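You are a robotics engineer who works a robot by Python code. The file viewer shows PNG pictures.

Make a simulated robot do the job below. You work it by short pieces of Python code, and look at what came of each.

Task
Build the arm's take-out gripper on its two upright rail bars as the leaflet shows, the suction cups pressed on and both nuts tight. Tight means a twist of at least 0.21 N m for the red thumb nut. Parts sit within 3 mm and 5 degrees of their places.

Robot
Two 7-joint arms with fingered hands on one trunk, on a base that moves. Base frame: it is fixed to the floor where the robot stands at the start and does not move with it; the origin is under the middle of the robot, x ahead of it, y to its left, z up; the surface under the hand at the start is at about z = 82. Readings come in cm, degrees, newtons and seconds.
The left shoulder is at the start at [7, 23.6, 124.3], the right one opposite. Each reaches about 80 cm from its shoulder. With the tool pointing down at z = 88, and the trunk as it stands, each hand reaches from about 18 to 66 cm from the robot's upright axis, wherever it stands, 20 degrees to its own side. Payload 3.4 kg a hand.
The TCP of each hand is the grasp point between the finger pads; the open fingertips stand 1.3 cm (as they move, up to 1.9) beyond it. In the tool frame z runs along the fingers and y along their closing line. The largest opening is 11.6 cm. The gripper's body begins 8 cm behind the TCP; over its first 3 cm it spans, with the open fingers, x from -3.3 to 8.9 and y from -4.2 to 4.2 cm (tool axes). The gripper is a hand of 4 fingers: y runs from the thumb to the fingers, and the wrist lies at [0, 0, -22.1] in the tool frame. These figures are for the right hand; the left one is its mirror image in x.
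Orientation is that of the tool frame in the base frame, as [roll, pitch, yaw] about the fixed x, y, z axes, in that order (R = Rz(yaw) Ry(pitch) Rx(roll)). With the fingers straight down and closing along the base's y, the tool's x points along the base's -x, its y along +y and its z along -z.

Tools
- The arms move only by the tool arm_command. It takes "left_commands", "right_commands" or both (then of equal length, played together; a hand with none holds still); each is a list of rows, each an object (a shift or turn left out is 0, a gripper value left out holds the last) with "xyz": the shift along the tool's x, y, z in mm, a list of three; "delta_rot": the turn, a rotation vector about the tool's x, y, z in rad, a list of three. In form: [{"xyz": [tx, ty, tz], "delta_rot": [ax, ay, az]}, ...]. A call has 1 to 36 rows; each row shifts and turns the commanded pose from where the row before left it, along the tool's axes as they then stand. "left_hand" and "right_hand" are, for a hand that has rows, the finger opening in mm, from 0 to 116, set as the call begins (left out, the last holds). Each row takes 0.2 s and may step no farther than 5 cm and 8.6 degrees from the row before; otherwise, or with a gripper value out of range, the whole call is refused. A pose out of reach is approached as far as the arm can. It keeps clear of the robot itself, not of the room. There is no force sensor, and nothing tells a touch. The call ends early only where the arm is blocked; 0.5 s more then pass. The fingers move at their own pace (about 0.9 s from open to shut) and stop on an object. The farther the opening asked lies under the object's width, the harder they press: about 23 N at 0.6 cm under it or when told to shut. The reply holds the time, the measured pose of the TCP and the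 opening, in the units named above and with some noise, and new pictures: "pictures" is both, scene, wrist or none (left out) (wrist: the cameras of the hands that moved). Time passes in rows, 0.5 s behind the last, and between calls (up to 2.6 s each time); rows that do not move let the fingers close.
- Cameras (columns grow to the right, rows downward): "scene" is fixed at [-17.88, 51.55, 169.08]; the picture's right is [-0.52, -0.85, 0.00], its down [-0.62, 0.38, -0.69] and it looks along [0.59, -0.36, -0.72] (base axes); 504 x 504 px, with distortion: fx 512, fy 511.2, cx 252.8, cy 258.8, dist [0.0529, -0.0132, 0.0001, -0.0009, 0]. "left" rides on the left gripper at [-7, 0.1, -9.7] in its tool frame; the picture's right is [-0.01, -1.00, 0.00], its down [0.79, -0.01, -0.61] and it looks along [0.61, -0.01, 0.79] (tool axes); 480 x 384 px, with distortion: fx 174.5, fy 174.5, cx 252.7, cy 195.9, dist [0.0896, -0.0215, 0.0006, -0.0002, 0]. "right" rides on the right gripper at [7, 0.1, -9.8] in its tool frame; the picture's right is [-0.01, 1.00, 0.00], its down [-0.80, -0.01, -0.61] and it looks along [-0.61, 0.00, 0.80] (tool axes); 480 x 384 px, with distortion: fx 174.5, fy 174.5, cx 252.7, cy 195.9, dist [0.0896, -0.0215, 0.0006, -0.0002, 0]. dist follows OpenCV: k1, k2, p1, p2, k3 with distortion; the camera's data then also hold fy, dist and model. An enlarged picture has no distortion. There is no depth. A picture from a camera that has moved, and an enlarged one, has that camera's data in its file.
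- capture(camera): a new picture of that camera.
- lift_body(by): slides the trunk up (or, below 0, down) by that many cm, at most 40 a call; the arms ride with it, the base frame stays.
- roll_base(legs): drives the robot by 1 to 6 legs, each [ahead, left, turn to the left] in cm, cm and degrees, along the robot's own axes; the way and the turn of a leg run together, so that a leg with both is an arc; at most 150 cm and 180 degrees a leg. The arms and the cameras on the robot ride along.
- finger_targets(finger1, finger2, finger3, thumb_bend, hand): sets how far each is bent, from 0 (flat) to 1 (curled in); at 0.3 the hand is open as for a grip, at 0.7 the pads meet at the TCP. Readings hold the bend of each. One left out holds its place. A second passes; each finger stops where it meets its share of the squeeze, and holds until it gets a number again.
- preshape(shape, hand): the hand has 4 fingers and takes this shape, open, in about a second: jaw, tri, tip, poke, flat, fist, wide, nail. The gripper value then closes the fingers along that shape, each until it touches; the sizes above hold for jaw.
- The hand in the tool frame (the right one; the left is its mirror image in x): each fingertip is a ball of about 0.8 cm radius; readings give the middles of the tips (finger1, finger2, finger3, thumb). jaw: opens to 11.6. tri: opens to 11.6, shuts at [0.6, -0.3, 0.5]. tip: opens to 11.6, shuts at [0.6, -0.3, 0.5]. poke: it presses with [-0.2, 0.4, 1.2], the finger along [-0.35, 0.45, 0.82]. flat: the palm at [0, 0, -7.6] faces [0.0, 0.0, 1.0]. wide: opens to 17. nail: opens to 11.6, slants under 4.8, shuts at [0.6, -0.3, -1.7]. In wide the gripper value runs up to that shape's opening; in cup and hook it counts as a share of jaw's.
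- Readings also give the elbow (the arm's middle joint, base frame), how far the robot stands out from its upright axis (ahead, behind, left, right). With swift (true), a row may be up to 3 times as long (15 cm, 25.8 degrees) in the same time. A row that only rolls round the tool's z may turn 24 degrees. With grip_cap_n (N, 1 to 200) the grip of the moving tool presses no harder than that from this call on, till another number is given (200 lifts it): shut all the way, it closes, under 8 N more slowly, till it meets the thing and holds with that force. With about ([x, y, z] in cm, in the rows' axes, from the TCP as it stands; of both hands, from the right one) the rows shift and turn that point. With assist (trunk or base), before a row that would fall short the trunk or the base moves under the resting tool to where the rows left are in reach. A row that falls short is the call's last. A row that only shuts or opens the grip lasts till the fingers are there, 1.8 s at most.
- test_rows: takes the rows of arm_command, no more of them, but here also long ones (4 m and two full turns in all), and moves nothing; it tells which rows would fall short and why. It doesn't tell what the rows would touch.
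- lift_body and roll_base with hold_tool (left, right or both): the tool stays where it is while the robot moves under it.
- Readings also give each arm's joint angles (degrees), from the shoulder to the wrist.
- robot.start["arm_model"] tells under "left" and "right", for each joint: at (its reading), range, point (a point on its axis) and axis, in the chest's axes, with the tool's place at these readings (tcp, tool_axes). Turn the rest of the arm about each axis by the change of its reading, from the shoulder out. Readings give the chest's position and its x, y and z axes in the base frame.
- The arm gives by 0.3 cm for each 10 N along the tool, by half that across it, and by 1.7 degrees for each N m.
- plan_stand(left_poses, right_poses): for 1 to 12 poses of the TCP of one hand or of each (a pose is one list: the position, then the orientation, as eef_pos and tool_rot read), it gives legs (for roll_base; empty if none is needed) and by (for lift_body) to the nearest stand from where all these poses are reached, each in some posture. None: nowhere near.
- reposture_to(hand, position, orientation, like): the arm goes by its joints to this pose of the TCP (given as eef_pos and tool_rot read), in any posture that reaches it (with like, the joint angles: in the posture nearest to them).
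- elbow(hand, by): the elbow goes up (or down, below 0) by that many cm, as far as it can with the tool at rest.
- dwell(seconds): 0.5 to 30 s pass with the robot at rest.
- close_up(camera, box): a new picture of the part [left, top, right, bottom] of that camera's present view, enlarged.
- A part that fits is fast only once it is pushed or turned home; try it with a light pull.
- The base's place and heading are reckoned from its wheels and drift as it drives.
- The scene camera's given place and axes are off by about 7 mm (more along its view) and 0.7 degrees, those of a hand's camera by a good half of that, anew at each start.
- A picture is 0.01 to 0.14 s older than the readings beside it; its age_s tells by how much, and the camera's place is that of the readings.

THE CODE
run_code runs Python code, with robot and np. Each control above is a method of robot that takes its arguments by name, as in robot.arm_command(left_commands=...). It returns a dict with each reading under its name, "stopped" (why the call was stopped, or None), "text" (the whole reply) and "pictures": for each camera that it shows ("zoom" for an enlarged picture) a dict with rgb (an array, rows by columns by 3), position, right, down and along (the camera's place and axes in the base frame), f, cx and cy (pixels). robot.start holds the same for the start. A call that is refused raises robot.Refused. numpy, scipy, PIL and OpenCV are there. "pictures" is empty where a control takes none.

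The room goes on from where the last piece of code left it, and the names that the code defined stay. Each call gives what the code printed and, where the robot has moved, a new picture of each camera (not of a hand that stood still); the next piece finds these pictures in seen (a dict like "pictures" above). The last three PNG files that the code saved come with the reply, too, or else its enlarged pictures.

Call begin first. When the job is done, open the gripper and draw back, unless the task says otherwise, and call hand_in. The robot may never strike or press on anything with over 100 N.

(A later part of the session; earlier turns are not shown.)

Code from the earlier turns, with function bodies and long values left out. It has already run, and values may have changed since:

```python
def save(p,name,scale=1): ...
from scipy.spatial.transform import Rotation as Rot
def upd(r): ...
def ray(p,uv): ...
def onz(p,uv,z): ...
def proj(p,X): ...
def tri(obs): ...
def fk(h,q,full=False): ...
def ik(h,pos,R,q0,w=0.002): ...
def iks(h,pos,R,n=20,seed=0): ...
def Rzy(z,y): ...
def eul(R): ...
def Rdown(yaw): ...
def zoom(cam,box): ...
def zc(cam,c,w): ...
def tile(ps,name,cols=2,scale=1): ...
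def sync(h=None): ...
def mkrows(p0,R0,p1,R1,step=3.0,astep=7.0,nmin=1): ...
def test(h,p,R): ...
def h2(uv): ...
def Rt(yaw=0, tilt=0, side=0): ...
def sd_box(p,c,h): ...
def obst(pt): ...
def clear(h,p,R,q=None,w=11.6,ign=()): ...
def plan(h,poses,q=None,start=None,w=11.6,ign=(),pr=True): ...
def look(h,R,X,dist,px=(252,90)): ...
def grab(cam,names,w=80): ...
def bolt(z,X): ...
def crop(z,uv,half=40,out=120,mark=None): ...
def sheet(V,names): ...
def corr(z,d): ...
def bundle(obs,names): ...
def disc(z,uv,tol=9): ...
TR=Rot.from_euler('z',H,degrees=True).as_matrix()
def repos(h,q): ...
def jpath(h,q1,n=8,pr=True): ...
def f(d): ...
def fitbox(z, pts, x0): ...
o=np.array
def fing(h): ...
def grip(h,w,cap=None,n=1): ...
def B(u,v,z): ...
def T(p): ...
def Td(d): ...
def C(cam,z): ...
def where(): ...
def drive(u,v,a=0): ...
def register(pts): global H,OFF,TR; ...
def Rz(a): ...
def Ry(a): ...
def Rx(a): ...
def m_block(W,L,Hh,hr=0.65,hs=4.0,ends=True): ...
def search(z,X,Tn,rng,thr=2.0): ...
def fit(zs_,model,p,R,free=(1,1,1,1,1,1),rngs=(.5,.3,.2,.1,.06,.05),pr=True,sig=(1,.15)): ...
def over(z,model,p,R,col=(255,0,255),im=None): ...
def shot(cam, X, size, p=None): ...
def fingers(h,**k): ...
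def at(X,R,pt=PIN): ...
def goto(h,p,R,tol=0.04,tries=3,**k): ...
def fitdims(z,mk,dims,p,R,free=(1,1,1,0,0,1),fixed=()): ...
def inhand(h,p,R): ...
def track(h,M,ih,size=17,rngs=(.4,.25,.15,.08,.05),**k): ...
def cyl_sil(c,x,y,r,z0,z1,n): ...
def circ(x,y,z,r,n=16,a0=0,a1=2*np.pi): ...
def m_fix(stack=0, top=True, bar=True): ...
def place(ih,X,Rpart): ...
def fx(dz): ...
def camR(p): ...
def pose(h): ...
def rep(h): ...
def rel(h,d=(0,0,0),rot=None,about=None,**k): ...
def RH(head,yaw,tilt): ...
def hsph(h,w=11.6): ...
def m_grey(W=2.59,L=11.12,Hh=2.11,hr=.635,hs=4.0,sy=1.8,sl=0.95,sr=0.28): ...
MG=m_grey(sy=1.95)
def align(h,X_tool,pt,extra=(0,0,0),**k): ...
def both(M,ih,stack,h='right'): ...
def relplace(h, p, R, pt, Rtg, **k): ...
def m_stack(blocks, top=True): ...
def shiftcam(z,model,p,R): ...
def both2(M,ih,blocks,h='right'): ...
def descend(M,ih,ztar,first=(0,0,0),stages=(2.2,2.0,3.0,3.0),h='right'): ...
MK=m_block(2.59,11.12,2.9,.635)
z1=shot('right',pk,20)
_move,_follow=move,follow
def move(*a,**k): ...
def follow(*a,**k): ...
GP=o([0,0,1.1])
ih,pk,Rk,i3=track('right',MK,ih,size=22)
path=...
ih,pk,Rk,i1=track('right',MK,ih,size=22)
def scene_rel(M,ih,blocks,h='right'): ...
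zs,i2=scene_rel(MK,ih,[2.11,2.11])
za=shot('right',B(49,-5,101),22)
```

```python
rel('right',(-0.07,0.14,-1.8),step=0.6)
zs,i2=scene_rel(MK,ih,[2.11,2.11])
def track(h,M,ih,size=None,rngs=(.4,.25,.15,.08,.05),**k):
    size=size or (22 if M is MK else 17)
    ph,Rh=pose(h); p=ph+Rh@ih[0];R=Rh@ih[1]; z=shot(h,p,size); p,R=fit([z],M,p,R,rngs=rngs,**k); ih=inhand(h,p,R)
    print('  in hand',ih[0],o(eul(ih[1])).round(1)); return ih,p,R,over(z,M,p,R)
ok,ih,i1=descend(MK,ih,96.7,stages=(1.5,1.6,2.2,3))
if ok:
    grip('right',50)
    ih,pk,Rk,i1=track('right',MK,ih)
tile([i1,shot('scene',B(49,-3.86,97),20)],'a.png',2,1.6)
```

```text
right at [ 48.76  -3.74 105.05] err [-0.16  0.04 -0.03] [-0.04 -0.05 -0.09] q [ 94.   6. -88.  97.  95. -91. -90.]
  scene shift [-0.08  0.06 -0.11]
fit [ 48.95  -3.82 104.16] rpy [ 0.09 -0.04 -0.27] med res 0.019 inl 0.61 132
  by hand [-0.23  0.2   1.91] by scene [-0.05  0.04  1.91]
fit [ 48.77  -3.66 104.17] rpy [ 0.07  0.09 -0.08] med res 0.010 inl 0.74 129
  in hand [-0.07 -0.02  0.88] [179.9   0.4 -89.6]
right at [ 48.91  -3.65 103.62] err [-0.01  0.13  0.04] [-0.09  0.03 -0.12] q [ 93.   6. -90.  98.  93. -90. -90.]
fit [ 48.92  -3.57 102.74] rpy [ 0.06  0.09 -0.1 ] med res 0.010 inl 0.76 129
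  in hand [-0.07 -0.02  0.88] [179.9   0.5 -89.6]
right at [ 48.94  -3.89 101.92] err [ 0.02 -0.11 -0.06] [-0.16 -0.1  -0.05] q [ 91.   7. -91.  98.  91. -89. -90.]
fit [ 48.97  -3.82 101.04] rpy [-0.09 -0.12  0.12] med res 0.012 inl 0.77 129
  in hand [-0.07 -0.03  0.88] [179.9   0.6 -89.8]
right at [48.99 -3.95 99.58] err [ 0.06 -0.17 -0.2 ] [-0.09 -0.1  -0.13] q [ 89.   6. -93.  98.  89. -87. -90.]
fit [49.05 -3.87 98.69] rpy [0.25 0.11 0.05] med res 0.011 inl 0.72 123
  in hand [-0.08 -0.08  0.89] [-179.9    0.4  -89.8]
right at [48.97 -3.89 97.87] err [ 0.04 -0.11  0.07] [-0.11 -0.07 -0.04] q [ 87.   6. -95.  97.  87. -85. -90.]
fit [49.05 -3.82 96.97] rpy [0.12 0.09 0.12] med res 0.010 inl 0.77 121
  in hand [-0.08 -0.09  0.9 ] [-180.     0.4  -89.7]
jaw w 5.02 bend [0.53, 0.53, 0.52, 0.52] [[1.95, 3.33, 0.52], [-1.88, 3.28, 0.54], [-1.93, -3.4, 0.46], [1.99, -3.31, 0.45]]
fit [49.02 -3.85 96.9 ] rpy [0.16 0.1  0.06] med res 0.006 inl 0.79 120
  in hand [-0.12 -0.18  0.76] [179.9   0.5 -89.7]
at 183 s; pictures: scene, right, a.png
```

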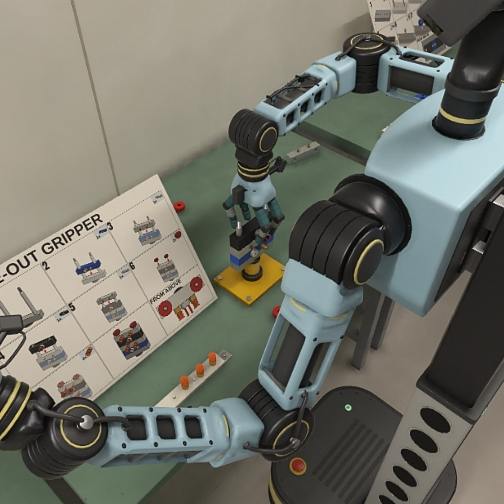

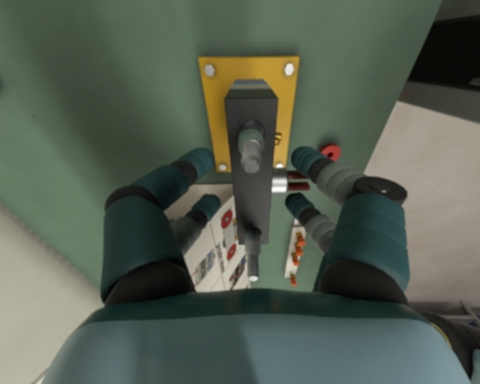

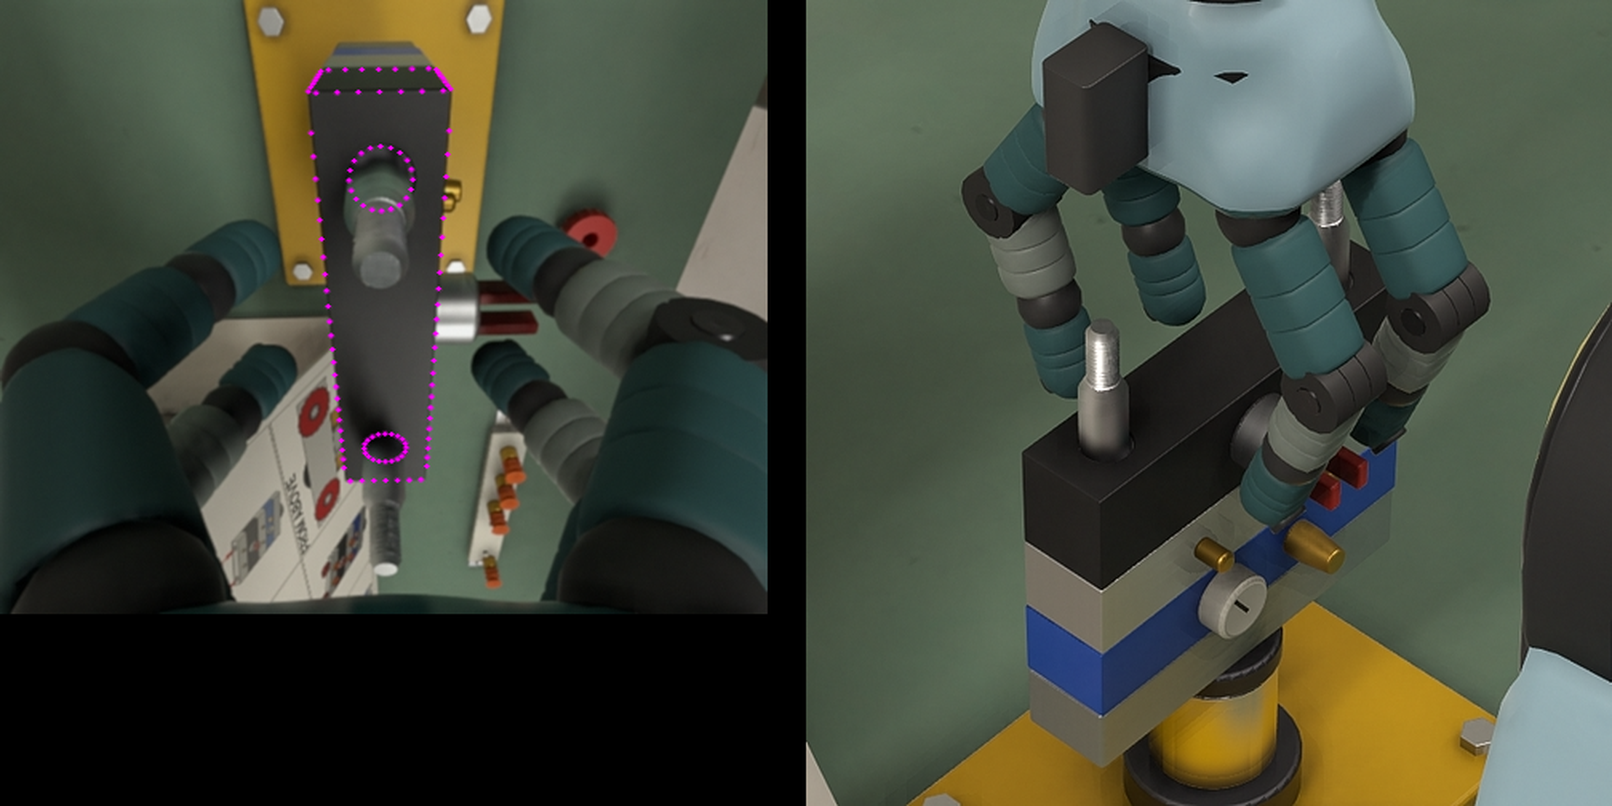

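```python
rel('right',(0,0,11),step=2)
pg=B(70.2,-49.2,83.35)
hd=-11.7
for sg in(1,-1):
    path=[(B(52,-22,109),Rt(90 if sg>0 else 20,0)),(B(58,-36,104),Rt(120 if sg>0 else -60,0)),(B(62,-43,100),Rt(150 if sg>0 else -130,0)),at(pg+[0,0,12],RH(hd,180,20)),at(pg+[0,0,8],RH(hd,180,40)),at(pg+[0,0,4],RH(hd,180,56)),at(pg,RH(hd,180,56))]
    print(sg); plan('right',path,w=17,ign=('table',))
```

```text
right at [ 48.63  -3.82 108.88] err [-0.3  -0.04  0.09] [-0.06 -0.03 -0.08] q [ 98.   6. -85.  97.  99. -95. -90.]
1
[ 52. -22. 109.] err 0.00 (np.float64(8.4), 'fixture') [  96.   42.  -84.  115.   98.  -97. -106.] elbow [ 41. -50. 127.]
[ 58. -36. 104.] err 0.00 (np.float64(15.8), 'fixture') [  90.   60.  -87.  106.   91.  -93. -164.] elbow [ 35. -56. 125.]
[ 62. -43. 100.] err 11.01 (np.float64(25.7), 'fixture') [ 129.   49. -146.  115.   87.  -59. -171.] elbow [ 35. -53. 135.]
[ 71.78 -49.53  96.47] err 12.07 (np.float64(29.3), 'fixture') [ 112.   49. -146.  100.   48.  -41. -171.] elbow [ 37. -53. 129.]
[ 71.31 -49.43  92.95] err 2.52 (np.float64(33.4), 'fixture') [ 109.   55. -146.   97.   33.  -33. -171.] elbow [ 35. -55. 128.]
[ 70.83 -49.33  89.2 ] err 0.00 (np.float64(31.3), 'fixture') [  93.   60. -138.   97.   -3.  -39. -149.] elbow [ 34. -56. 123.]
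[ 70.83 -49.33  85.2 ] err 0.00 (np.float64(31.3), 'fixture') [  85.   55. -136.   90.   -9.  -39. -141.] elbow [ 36. -55. 121.]
-1
[ 52. -22. 109.] err 0.00 (np.float64(5.6), 'fixture') [ 99.  42. -87. 115. 100. -95. -37.] elbow [ 41. -50. 128.]
[ 58. -36. 104.] err 0.00 (np.float64(7.2), 'fixture') [ 96.  60. -94. 106.  93. -90.  16.] elbow [ 35. -56. 126.]
[ 62. -43. 100.] err 0.00 (np.float64(22.3), 'fixture') [ 92.  60. -96.  92.  91. -85.  71.] elbow [ 35. -56. 125.]
[ 71.78 -49.53  96.47] err 0.00 (np.float64(27.1), 'fixture') [ 86.  58. -97.  79.  78. -63. 126.] elbow [ 35. -56. 123.]
[ 71.31 -49.43  92.95] err 0.00 (np.float64(33.6), 'fixture') [ 75.  68. -97.  95.  45. -44. 152.] elbow [ 31. -58. 121.]
[ 70.83 -49.33  89.2 ] err 0.00 (np.float64(31.3), 'fixture') [ 34.  65. -62.  97.   4. -39. 171.] elbow [ 27. -57. 114.]
[ 70.83 -49.33  85.2 ] err 0.00 (np.float64(31.3), 'fixture') [ 26.  59. -55.  90.  -3. -36. 171.] elbow [ 27. -56. 111.]
at 185 s; pictures: scene, right
```

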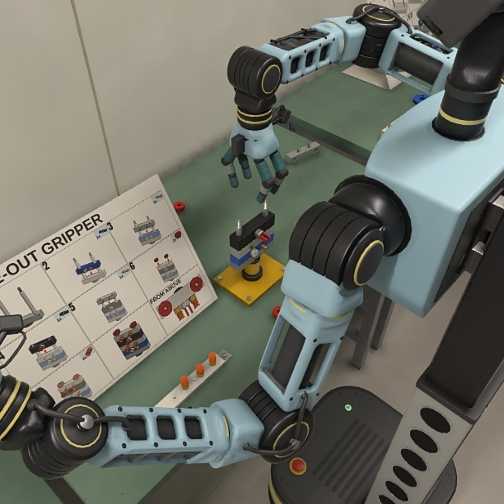

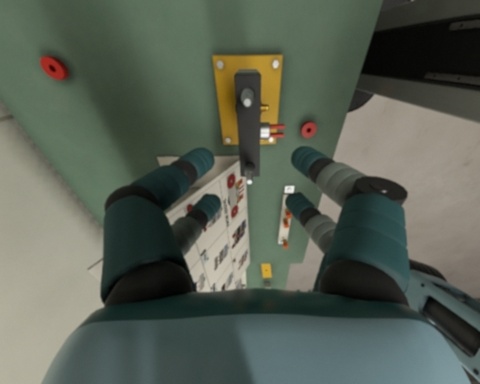

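```python
up=lambda d:pg+o([0,0,d])
path=[(B(52,-22,109),Rt(80,0)),(B(60,-38,104),RH(hd,70,25)),(B(68,-47,100),RH(hd,70,50)),(B(68,-47,100),RH(hd,125,52)),at(up(11),RH(hd,180,56)),at(up(5),RH(hd,180,56))]
sync(); plan('right',path+[at(pg,RH(hd,180,56))],w=17)
```

```text
[ 52. -22. 109.] err 0.00 (np.float64(8.3), 'fixture') [ 96.  42. -84. 115.  99. -97. -97.] elbow [ 41. -50. 127.]
[ 60. -38. 104.] err 0.00 (np.float64(12.2), 'fixture') [ 90.  71. -91. 124.  67. -79. -93.] elbow [ 30. -59. 124.]
[ 68. -47. 100.] err 0.00 (np.float64(9.6), 'table') [ 79.  78. -97. 116.  30. -51. -85.] elbow [ 27. -60. 122.]
[ 68. -47. 100.] err 0.00 (np.float64(9.4), 'table') [  84.   78. -103.  117.   26.  -50. -136.] elbow [ 27. -60. 123.]
[ 70.83 -49.33  96.2 ] err 0.00 (np.float64(9.8), 'table') [  98.   70. -129.  106.   12.  -40. -171.] elbow [ 30. -59. 124.]
[ 70.83 -49.33  90.2 ] err 0.00 (np.float64(5.4), 'table') [  87.   64. -127.   98.    0.  -39. -158.] elbow [ 32. -57. 122.]
[ 70.83 -49.33  85.2 ] err 0.00 (np.float64(0.4), 'table') [  78.   59. -125.   90.   -8.  -38. -149.] elbow [ 34. -56. 119.]
at 185 s; pictures: none, as the robot has not moved
```

```python
path=[(B(52,-22,109),Rt(80,0)),(B(60,-38,104),RH(hd,70,25)),(B(68,-47,100),RH(hd,70,50)),at(up(13),RH(hd,130,55)),at(up(9),RH(hd,160,57)),at(up(5),RH(hd,180,57))]
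plan('right',path,w=17)
follow('right',path[:2]); upd(robot.preshape(shape='wide',hand='right')); fingers('right',finger1=0,thumb_bend=0,finger2=0.19,finger3=0.19)
follow('right',path[2:])
Rgy=TR@Rz(hd)@Ry(90)@Rx(180)
ih,pg,Rgy,i1=track('right',MG,inhand('right',pg,Rgy),free=(1,1,1,0,0,1),rngs=(.8,.6,.4,.25,.15,.08,.05))
print(np.degrees(np.arctan2(*Td(Rgy[:,2])[[1,0]])))
save(i1,'a.png',2)
```

```text
[ 52. -22. 109.] err 0.00 (np.float64(8.3), 'fixture') [ 96.  42. -84. 115.  99. -97. -97.] elbow [ 41. -50. 127.]
[ 60. -38. 104.] err 0.00 (np.float64(12.2), 'fixture') [ 90.  71. -91. 124.  67. -79. -93.] elbow [ 30. -59. 124.]
[ 68. -47. 100.] err 0.00 (np.float64(9.6), 'table') [ 79.  78. -97. 116.  30. -51. -85.] elbow [ 27. -60. 122.]
[ 70.19 -50.68  97.64] err 0.00 (np.float64(7.6), 'table') [  82.   77. -106.  108.   19.  -41. -136.] elbow [ 27. -60. 122.]
[ 70.61 -49.95  94.12] err 0.00 (np.float64(6.8), 'table') [  81.   72. -112.  104.    7.  -40. -153.] elbow [ 29. -59. 121.]
[ 70.8  -49.32  90.22] err 0.00 (np.float64(5.4), 'table') [  79.   66. -117.   99.   -1.  -40. -162.] elbow [ 31. -58. 120.]
right at [ 60.35 -38.   103.85] err [ 0.35 -0.   -0.15] [-0.04  0.13 -0.19] q [ 90.  70. -90. 124.  67. -80. -93.]
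fingers w 16.92 bend [0.0, 0.19, 0.2, 0.01] [[1.89, 9.27, -1.22], [-1.88, 7.63, 0.04], [-1.91, -7.59, -0.1], [1.91, -9.14, -1.16]]
right at [ 70.86 -49.32  90.02] err [ 0.05  0.01 -0.19] [ 0.18  0.03 -0.09] q [  81.   66. -119.   99.   -1.  -40. -161.]
fit [ 70.07 -48.95  83.26] rpy [-168.5   90.     0. ] med res 0.018 inl 0.54 153
  in hand [-6.13 -0.18  2.98] [179.8 -33.1 179.8]
168.49687063721245
at 194 s; pictures: scene, right, a.png
```

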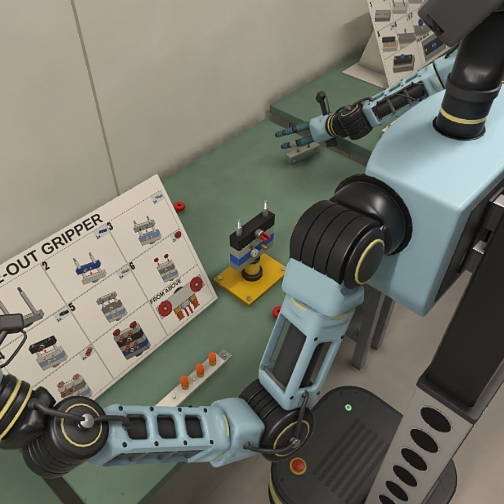

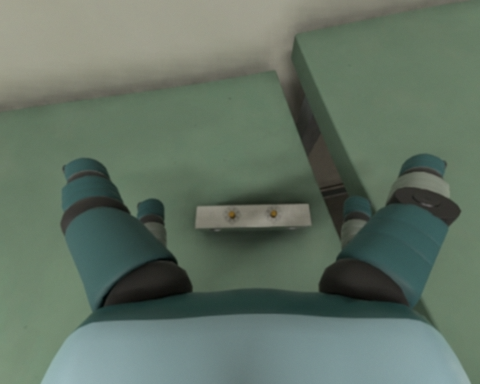

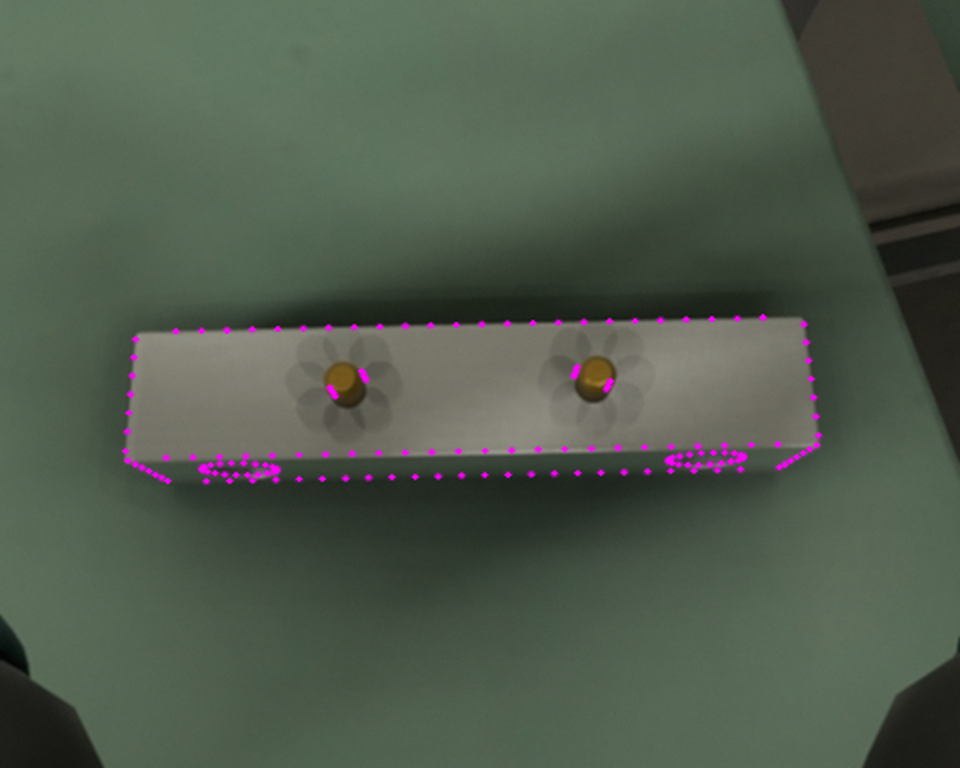

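```python
PG=o([-1.9,0,0.35])
align('right',ih[0],PG,(0,0,0.1),step=1)
ih,pg,Rgy,i1=track('right',MG,inhand('right',pg,Rgy),free=(1,1,1,0,0,1))
if np.linalg.norm(ih[0]-PG)>0.15:
    align('right',ih[0],PG,(0,0,0.05),step=1)
    ih,pg,Rgy,i1=track('right',MG,inhand('right',pg,Rgy),free=(1,1,1,0,0,1))
assert np.linalg.norm(ih[0]-PG)<0.3
fingers('right',finger2=0.5,finger3=0.5)
ih,pg,Rgy,i2=track('right',MG,ih)
rel('right',(0,0,3),step=0.8)
ih,pg,Rgy,i3=track('right',MG,ih)
tile([i1,i2,i3],'a.png',3)
```

```text
right at [ 71.14 -49.06  85.2 ] err [ 0.4   0.07 -0.13] [ 0.19  0.06 -0.06] q [  73.   60. -118.   91.   -9.  -40. -152.]
fit [ 70.25 -48.93  83.31] rpy [-168.28   90.      0.  ] med res 0.014 inl 0.72 153
  in hand [-2.07  0.06  0.28] [-179.9  -33.1  179.8]
right at [ 70.75 -49.18  85.22] err [ 0.17 -0.03 -0.06] [ 0.17  0.08 -0.15] q [  72.   60. -118.   91.  -10.  -40. -151.]
fit [ 70.01 -48.99  83.44] rpy [-168.24   90.      0.  ] med res 0.015 inl 0.72 153
  in hand [-1.91 -0.03  0.33] [-180.   -33.1  179.8]
fingers w 16.91 bend [0.0, 0.31, 0.32, 0.01] [[1.89, 9.27, -1.22], [-1.92, 6.5, 0.53], [-1.9, -6.36, 0.43], [1.91, -9.14, -1.16]]
fit [ 70.16 -49.01  83.45] rpy [164.76  89.41 -27.33] med res 0.013 inl 0.69 156
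  in hand [-1.8  -0.05  0.47] [-179.5  -33.7  179.7]
right at [ 70.77 -49.18  88.04] err [ 0.18 -0.03 -0.23] [ 0.27  0.13 -0.07] q [  77.   64. -118.   96.   -5.  -40. -157.]
fit [ 70.05 -48.97  86.04] rpy [  1.26  79.33 169.19] med res 0.014 inl 0.76 157
  in hand [-2.09 -0.06  0.48] [-179.5  -22.5  179.6]
at 199 s; pictures: scene, right, a.png
```

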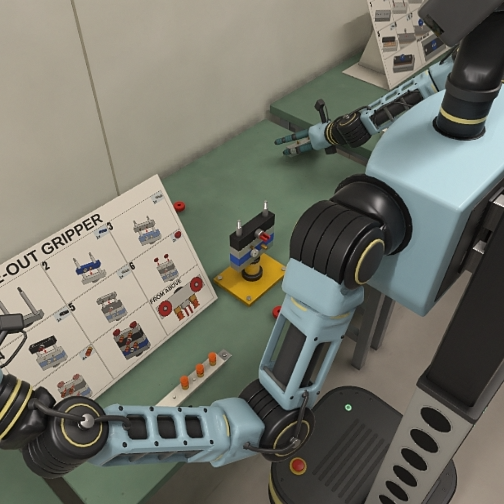

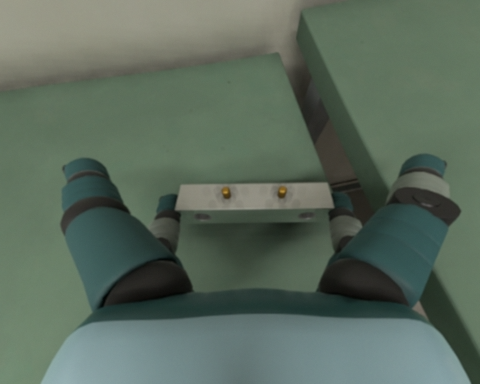

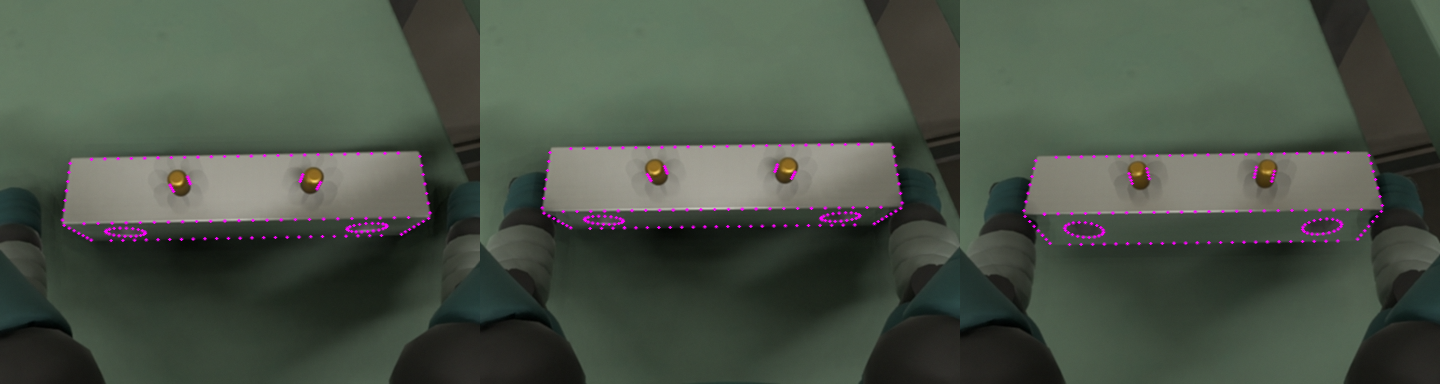

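```python
path=[at(B(68,-44,89),RH(hd,175,57)),at(B(67,-42,92.5),RH(hd,155,57)),at(B(66,-41,96),RH(hd,125,55)),at(B(65,-40,98),RH(hd,70,45)),at(B(62,-36,99),RH(hd,20,30)),at(B(58,-28,103),RH(-8,0,30))]
sync(); plan('right',path,w=17)
follow('right',path,astep=6); fing('right')
ih,pg,Rgy,i1=track('right',MG,(o([-1.7,-.06,.7]),Rot.from_euler('xyz',[180,-38,180],degrees=True).as_matrix()),rngs=(.7,.5,.4,.25,.15,.08,.05))
save(i1,'a.png',2)
```

```text
[ 68.57 -44.29  90.86] err 0.00 (np.float64(5.4), 'table') [  79.   65. -117.  108.   -1.  -51. -157.] elbow [ 32. -58. 120.]
[ 67.34 -42.89  94.22] err 0.00 (np.float64(6.3), 'table') [  79.   69. -112.  116.    4.  -55. -143.] elbow [ 31. -59. 121.]
[ 65.9  -42.57  97.18] err 0.00 (np.float64(6.4), 'table') [  78.   73. -106.  122.   11.  -57. -121.] elbow [ 29. -59. 121.]
[ 63.84 -41.58  97.89] err 0.00 (np.float64(6.7), 'table') [ 77.  75. -97. 125.  29. -61. -79.] elbow [ 28. -60. 122.]
[ 60.11 -36.27  98.54] err 0.00 (np.float64(8.9), 'table') [ 76.  68. -88. 127.  50. -75. -34.] elbow [ 31. -58. 121.]
[ 56.12 -27.74 102.48] err 0.00 (np.float64(9.3), 'fixture') [ 77.  56. -83. 135.  53. -90.  -5.] elbow [ 36. -55. 121.]
right at [ 56.22 -27.72 102.22] err [ 0.1   0.02 -0.26] [-0.46  0.03  0.01] q [ 75.  56. -81. 135.  52. -91.  -6.]
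fingers w 16.91 bend [0.0, 0.31, 0.32, 0.01] [[1.89, 9.27, -1.22], [-1.92, 6.5, 0.53], [-1.9, -6.36, 0.43], [1.91, -9.14, -1.16]]
fit [ 57.93 -27.98 102.47] rpy [-0.1  10.41 -7.97] med res 0.013 inl 0.66 156
  in hand [-1.62 -0.02  0.65] [-179.6  -40.4  179.9]
at 206 s; pictures: scene, right, a.png
```

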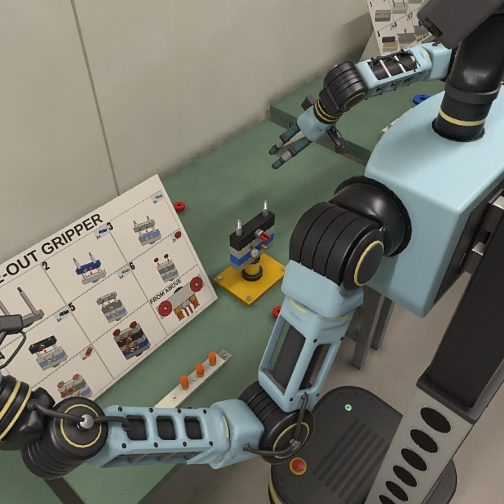

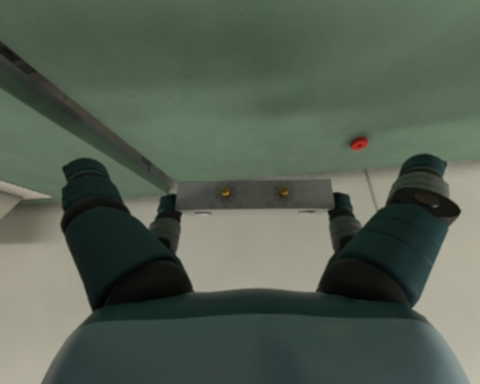

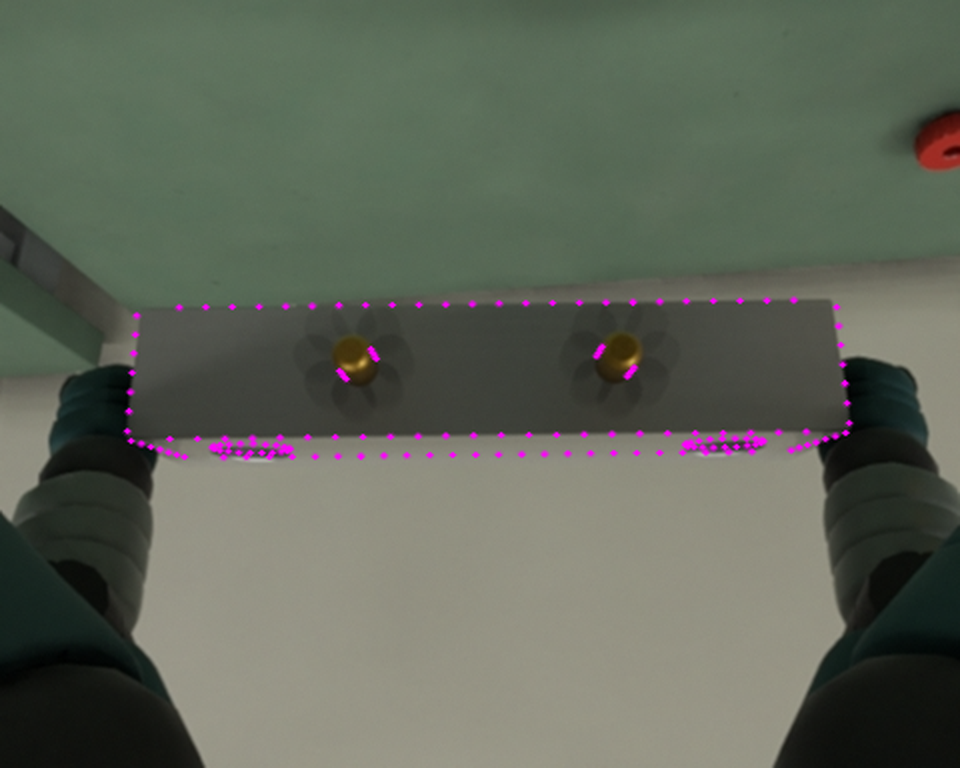

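```python
ih=(ih[0],Rot.from_euler('xyz',[180,-38,180],degrees=True).as_matrix())
path=[place(ih,B(54,-20,107.5),TR@Rz(-4)),place(ih,B(49.5,-8,107.5),TR),place(ih,B(49,-3.86,106),TR)]
sync(); plan('right',path,w=17); follow('right',path,astep=5)
ih,pg,Rgy,i1=track('right',MG,ih)
BL=[2.11,2.11,2.9]
ih,pg,Rgy,pf,Rf=both2(MG,ih,BL)
```

```text
[ 52.33 -19.86 107.02] err 0.00 (np.float64(3.0), 'fixture') [  80.   39.  -81.  141.   49. -105.    7.] elbow [ 41. -49. 120.]
[ 47.82  -7.98 107.02] err 0.00 (np.float64(2.6), 'fixture') [  81.   10.  -84.  129.   49. -114.   17.] elbow [ 46. -36. 120.]
[ 47.32  -3.84 105.52] err 0.00 (np.float64(3.6), 'fixture') [  80.    1.  -87.  121.   47. -113.   19.] elbow [ 46. -32. 119.]
right at [ 47.13  -3.71 105.97] err [-0.19  0.13  0.45] [ 0.48  0.05 -0.06] q [101.  -0. -96. 122.  63. -99.  32.]
fit [ 48.69  -3.72 106.31] rpy [0.83 7.47 0.04] med res 0.006 inl 0.86 84
  in hand [-1.44 -0.01  0.69] [-179.6  -45.4  180. ]
fit [ 49.01  -3.83 102.53] rpy [0.   0.   0.05] med res 0.012 inl 0.81 178
  scene shift [ 0.01 -0.05  0.05]
fit [ 48.96  -3.87 106.18] rpy [ 1.11 10.15  0.55] med res 0.021 inl 0.61 204
  rel to tips [-0.05 -0.04  3.65] [ 1.1 10.1  0.5] in hand [-1.57 -0.16  0.96] [-178.9  -48.1  179.2]
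at 209 s; pictures: scene, right, a.png
```

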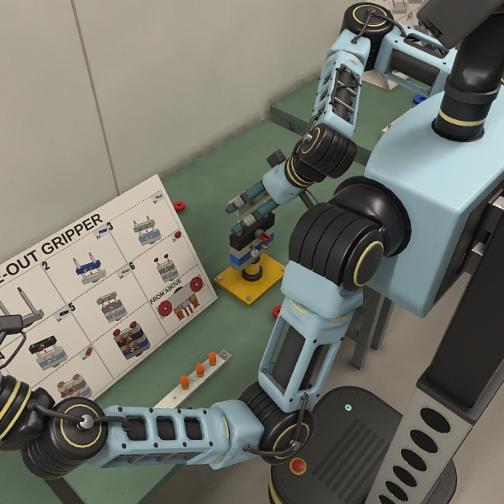

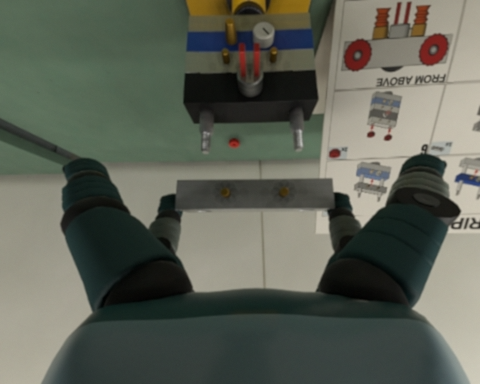

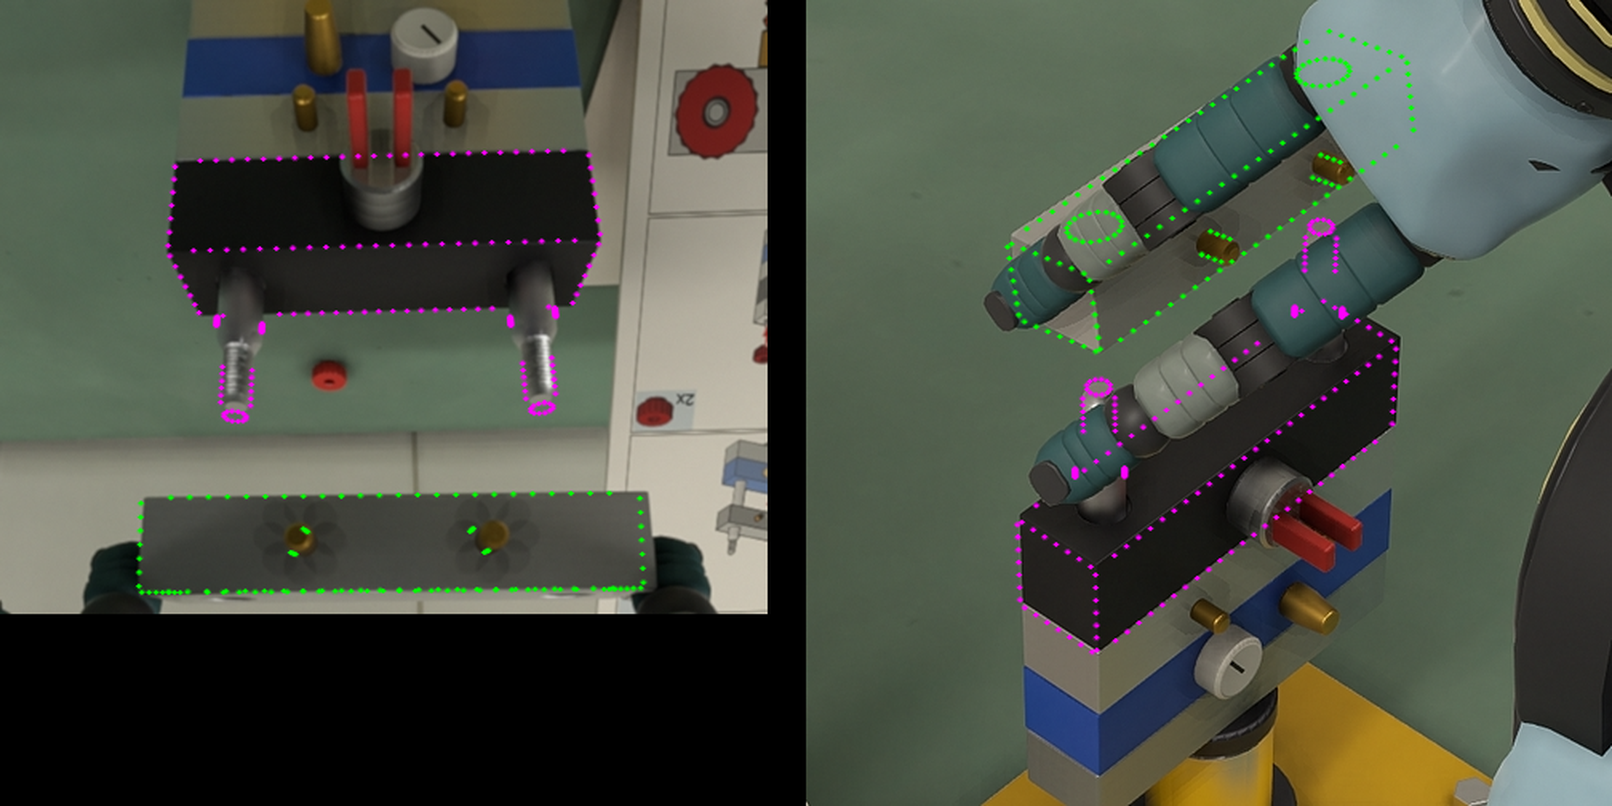

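```python
z=shot('right',pg,15); ph,Rh=pose('right'); ims=[]
for a in(-34,-37,-40,-43):
    ih0=(o([-1.5,0,0.7]),Rot.from_euler('xyz',[180,a,180],degrees=True).as_matrix())
    p,R=fit([z],MG,ph+Rh@ih0[0],Rh@ih0[1],rngs=(.15,.1,.08,.05,.05)); i_=inhand('right',p,R); print(a,i_[0],o(eul(i_[1])).round(1))
    ims.append(over(z,MG,p,R)[110:290])
tile([z['rgb'][110:290]]+ims,'a.png',1,1.6)
```

```text
fit [ 48.71  -3.75 106.37] rpy [1.09 4.28 1.05] med res 0.009 inl 0.88 118
-34 [-1.49 -0.04  0.65] [-178.5  -42.2  178.6]
fit [ 48.7   -3.75 106.37] rpy [1.12 4.29 1.07] med res 0.009 inl 0.87 118
-37 [-1.49 -0.04  0.64] [-178.5  -42.2  178.5]
fit [ 48.7   -3.75 106.37] rpy [1.11 4.29 1.08] med res 0.009 inl 0.86 118
-40 [-1.49 -0.04  0.64] [-178.4  -42.2  178.5]
fit [ 48.7   -3.75 106.37] rpy [1.1  4.29 1.03] med res 0.009 inl 0.86 119
-43 [-1.49 -0.04  0.64] [-178.5  -42.2  178.6]
at 209 s; pictures: a.png
```

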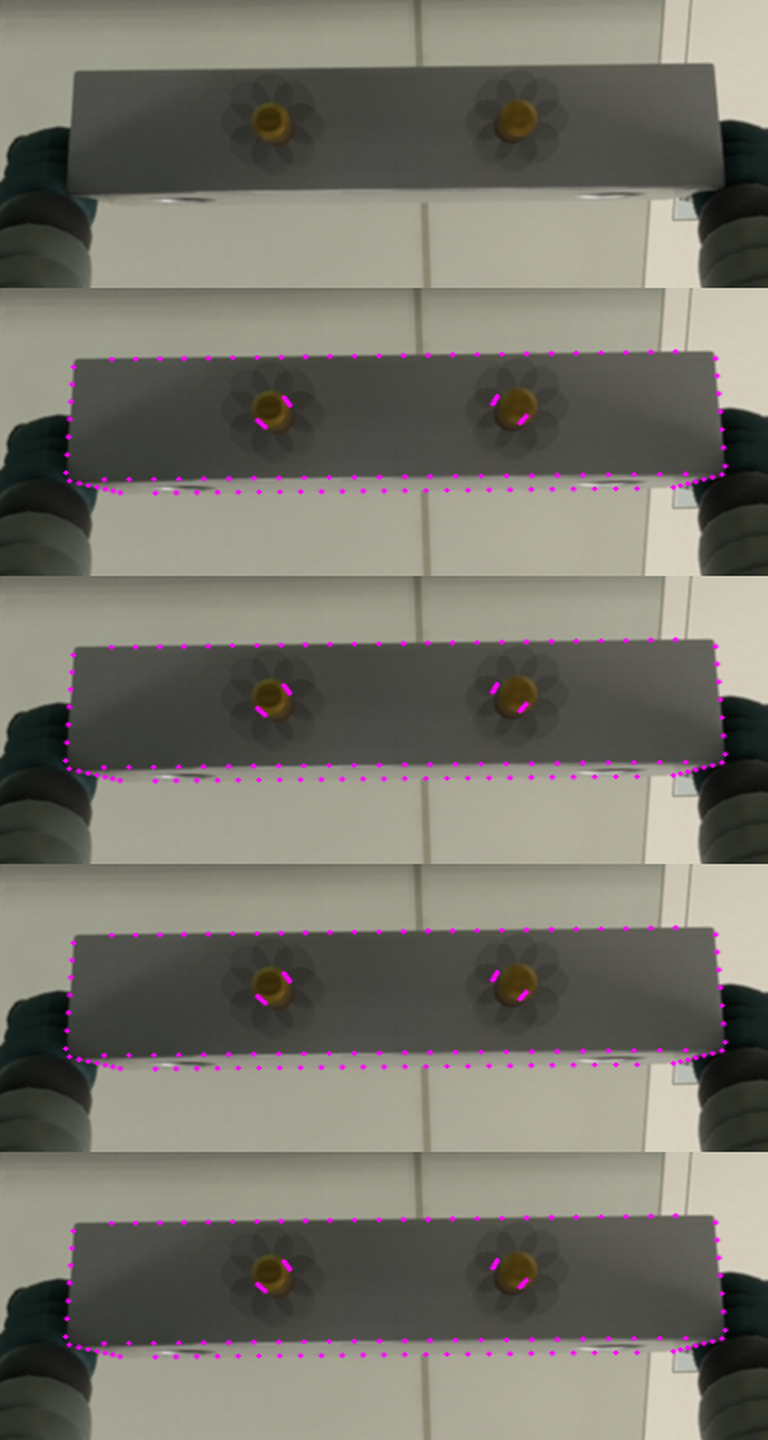

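```python
ih=i_
rel('right',(0.22,-0.08,-2.2),rot=(-0.9,-4.3,-0.8),about=ih[0],step=0.6,astep=1.5)
def both1(M,ih,blocks,h='right'):
    mf=m_stack(blocks); za=shot(h,B(49,-3.86,100),20)
    pf,Rf=fit([za],mf,B(49,-3.86,102.25),TR.copy(),free=(1,1,1,0,0,1),rngs=(.4,.25,.15,.08,.05))
    ih,p,R,im=track(h,M,ih,size=15,rngs=(.12,.1,.08,.05,.05))
    zs=shiftcam(shot('scene',B(49,-3.86,100),20),mf,pf,Rf)
    print('  rel to tips',Rf.T@(p-pf),o(eul(Rf.T@R)).round(1))
    tile([over(za,mf,pf,Rf,im=over(za,M,p,R,(0,255,0))),over(zs,mf,pf,Rf,im=over(zs,M,p,R,(0,255,0)))],'a.png',2,1.6)
    return ih,p,R,pf,Rf
ih,pg,Rgy,pf,Rf=both1(MG,ih,BL)
```

```text
right at [ 47.34  -3.83 103.68] err [-0.24  0.08  0.48] [ 0.25 -0.05  0.08] q [ 100.   -3. -102.  121.   58.  -99.   35.]
fit [ 48.8   -3.9  102.43] rpy [ 0.    0.   -0.22] med res 0.010 inl 0.80 176
fit [ 48.85  -3.88 104.19] rpy [-0.1   0.98  0.35] med res 0.010 inl 0.85 120
  in hand [-1.46 -0.04  0.65] [-178.5  -43.3  178.5]
  scene shift [-0.21 -0.03 -0.14]
  rel to tips [0.05 0.02 1.76] [-0.1  1.   0.6]
at 211 s; pictures: scene, right, a.png
```

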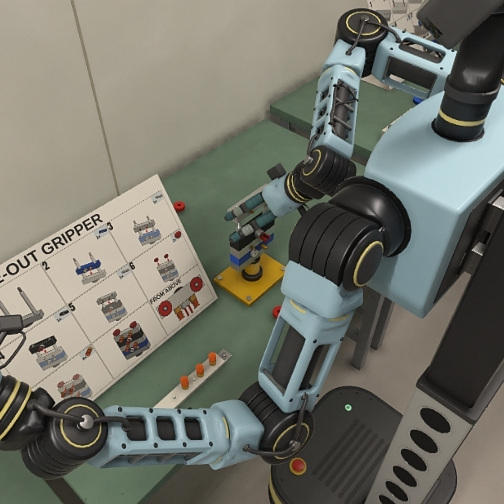

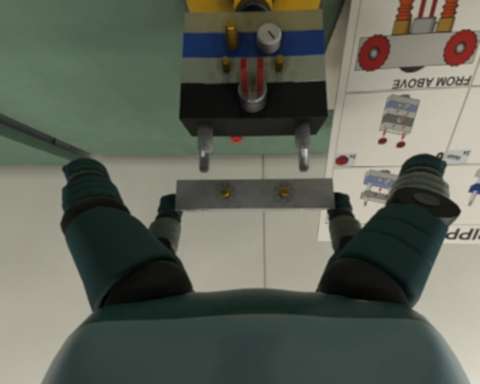

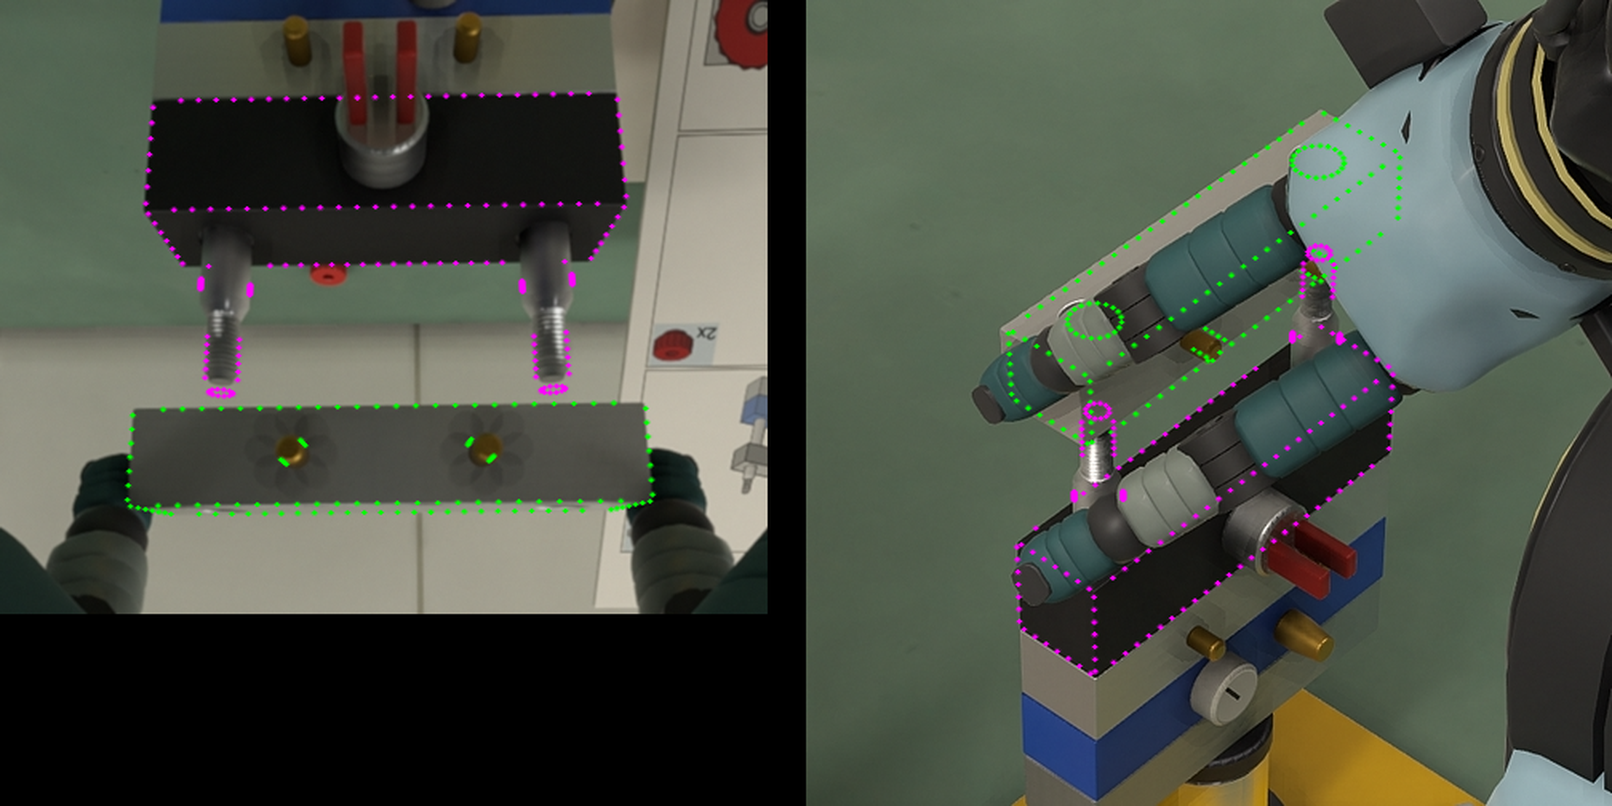

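```python
rel('right',(-0.14,0,-1.9),rot=(0,-0.5,-0.4),about=ih[0],step=0.35)
ih,p,R,im=track('right',MG,ih,size=15,rngs=(.15,.1,.08,.05,.05)); assert abs(ih[0][0]+1.5)<0.35
rel('right',(0,0,-1.5),step=0.35)
ih,p,R,im=track('right',MG,ih,size=15,rngs=(.15,.1,.08,.05,.05)); assert abs(ih[0][0]+1.5)<0.35
rel('right',(0,0,-1.4),step=0.35)
ih,p,R,im=track('right',MG,ih,size=15,rngs=(.15,.1,.08,.05,.05))
tile([im,shot('scene',B(49,-3.86,97),20)],'a.png',2,1.6)
```

```text
right at [ 47.2   -3.81 101.91] err [-0.24  0.09  0.62] [ 0.6   0.17 -0.05] q [  98.   -4. -105.  121.   55.  -99.   38.]
fit [ 48.7   -3.87 102.42] rpy [ 0.28  1.1  -0.09] med res 0.010 inl 0.84 119
  in hand [-1.44 -0.04  0.64] [-178.3  -43.7  178.3]
right at [ 47.17  -3.86 100.31] err [-0.27  0.03  0.52] [0.48 0.13 0.11] q [  97.   -5. -107.  120.   53.  -98.   39.]
fit [ 48.8   -3.92 100.89] rpy [-0.07 -3.73 -0.04] med res 0.015 inl 0.70 142
  in hand [-1.59 -0.03  0.68] [-178.8  -38.9  178.6]
right at [47.27 -3.82 99.01] err [-0.17  0.07  0.62] [0.68 0.04 0.04] q [  96.   -6. -109.  119.   52.  -97.   40.]
fit [48.85 -3.88 99.6 ] rpy [ 0.21 -1.13 -1.58] med res 0.007 inl 0.89 114
  in hand [-1.56 -0.03  0.64] [-180.   -41.6 -179.5]
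at 215 s; pictures: scene, right, a.png
```

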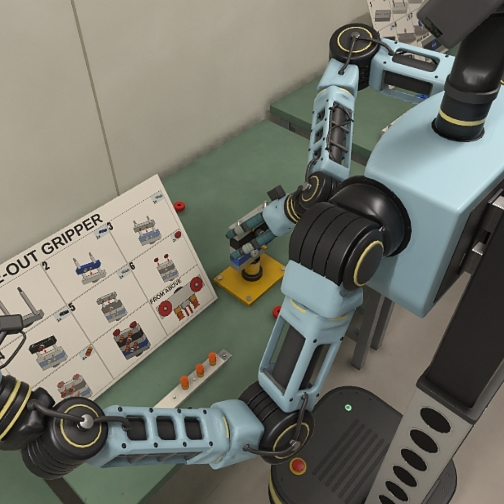

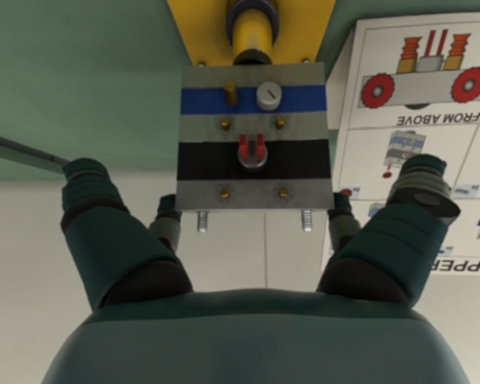

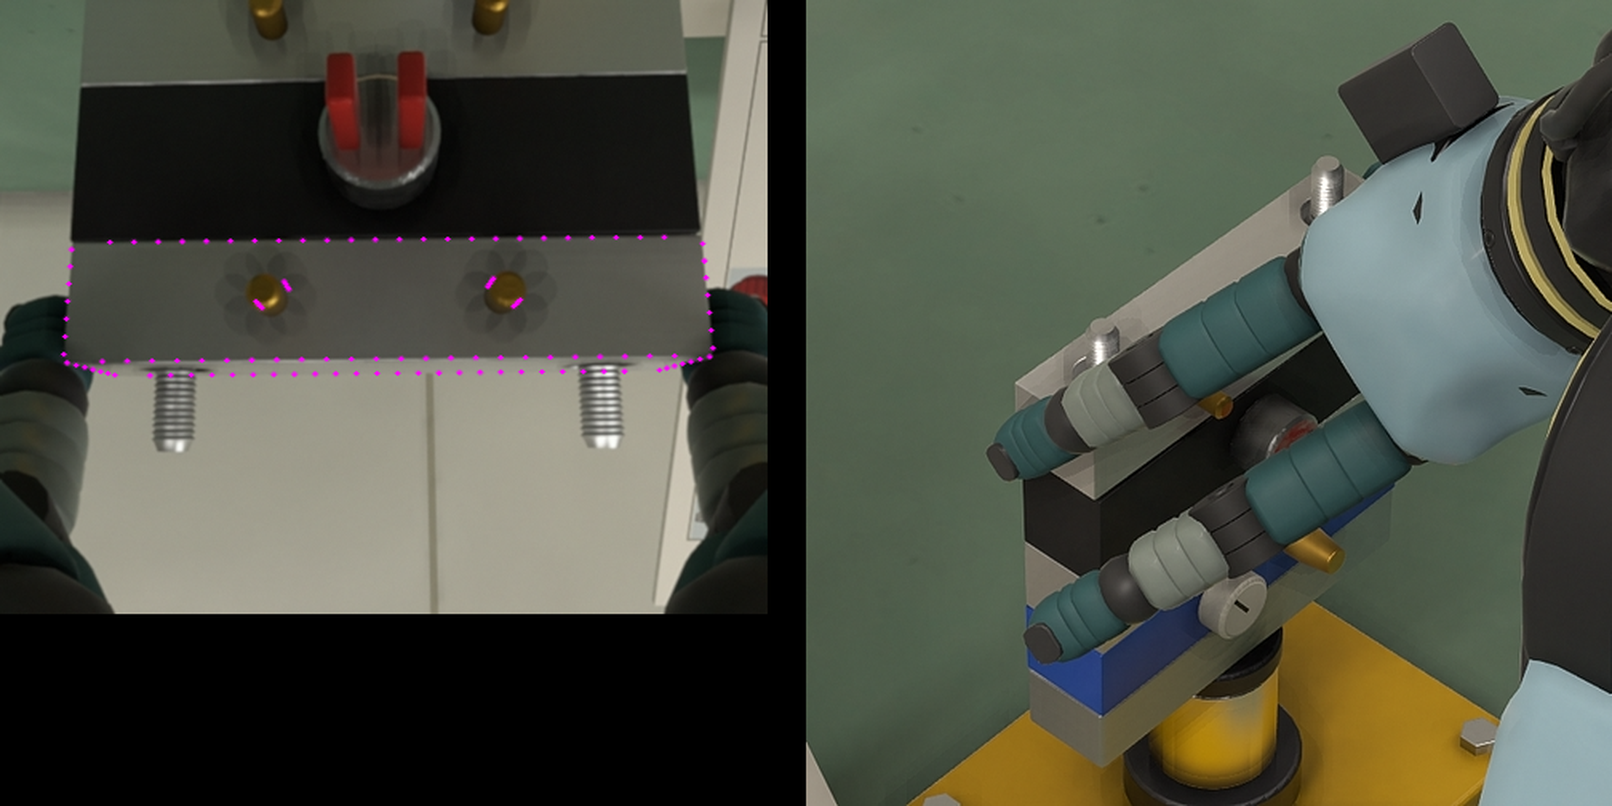

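```python
fingers('right',finger2=0.12,finger3=0.12)
rel('right',(-0.5,0,6),step=1.5)
sync(); path=[(B(47,-4,110),Rt(0,20)),(B(47,-16,112),Rt(0,0))]; plan('right',path,w=17); follow('right',path)
z1=shot('scene',B(49,-3.86,97),17); z2=shot('right',B(49,-3.86,97),18); z3=shot('right',B(37.5,2,83),8)
tile([z1,z2,z3,shot('right',B(78,-7,83),10)],'a.png',2,1.3)
```

```text
fingers w 16.91 bend [0.0, 0.11, 0.13, 0.01] [[1.89, 9.27, -1.22], [-1.92, 8.31, -0.36], [-1.92, -8.17, -0.3], [1.91, -9.14, -1.16]]
right at [ 46.84  -3.86 104.79] err [-0.1   0.04  0.4 ] [0.19 0.01 0.07] q [ 102.   -4. -101.  122.   60. -100.   37.]
[ 47.  -4. 110.] err 0.00 (np.float64(7.2), 'fixture') [ 98.   6. -84. 113.  81. -99.  16.] elbow [ 46. -34. 129.]
[ 47. -16. 112.] err 0.00 (np.float64(7.2), 'fixture') [  93.   30.  -75.  118.  101. -104.   -1.] elbow [ 44. -45. 127.]
right at [ 46.82 -16.16 112.33] err [-0.18 -0.16  0.33] [-0.04  0.16 -0.13] q [  98.   31.  -77.  119.  104. -101.   -1.]
at 220 s; pictures: scene, right, a.png
```

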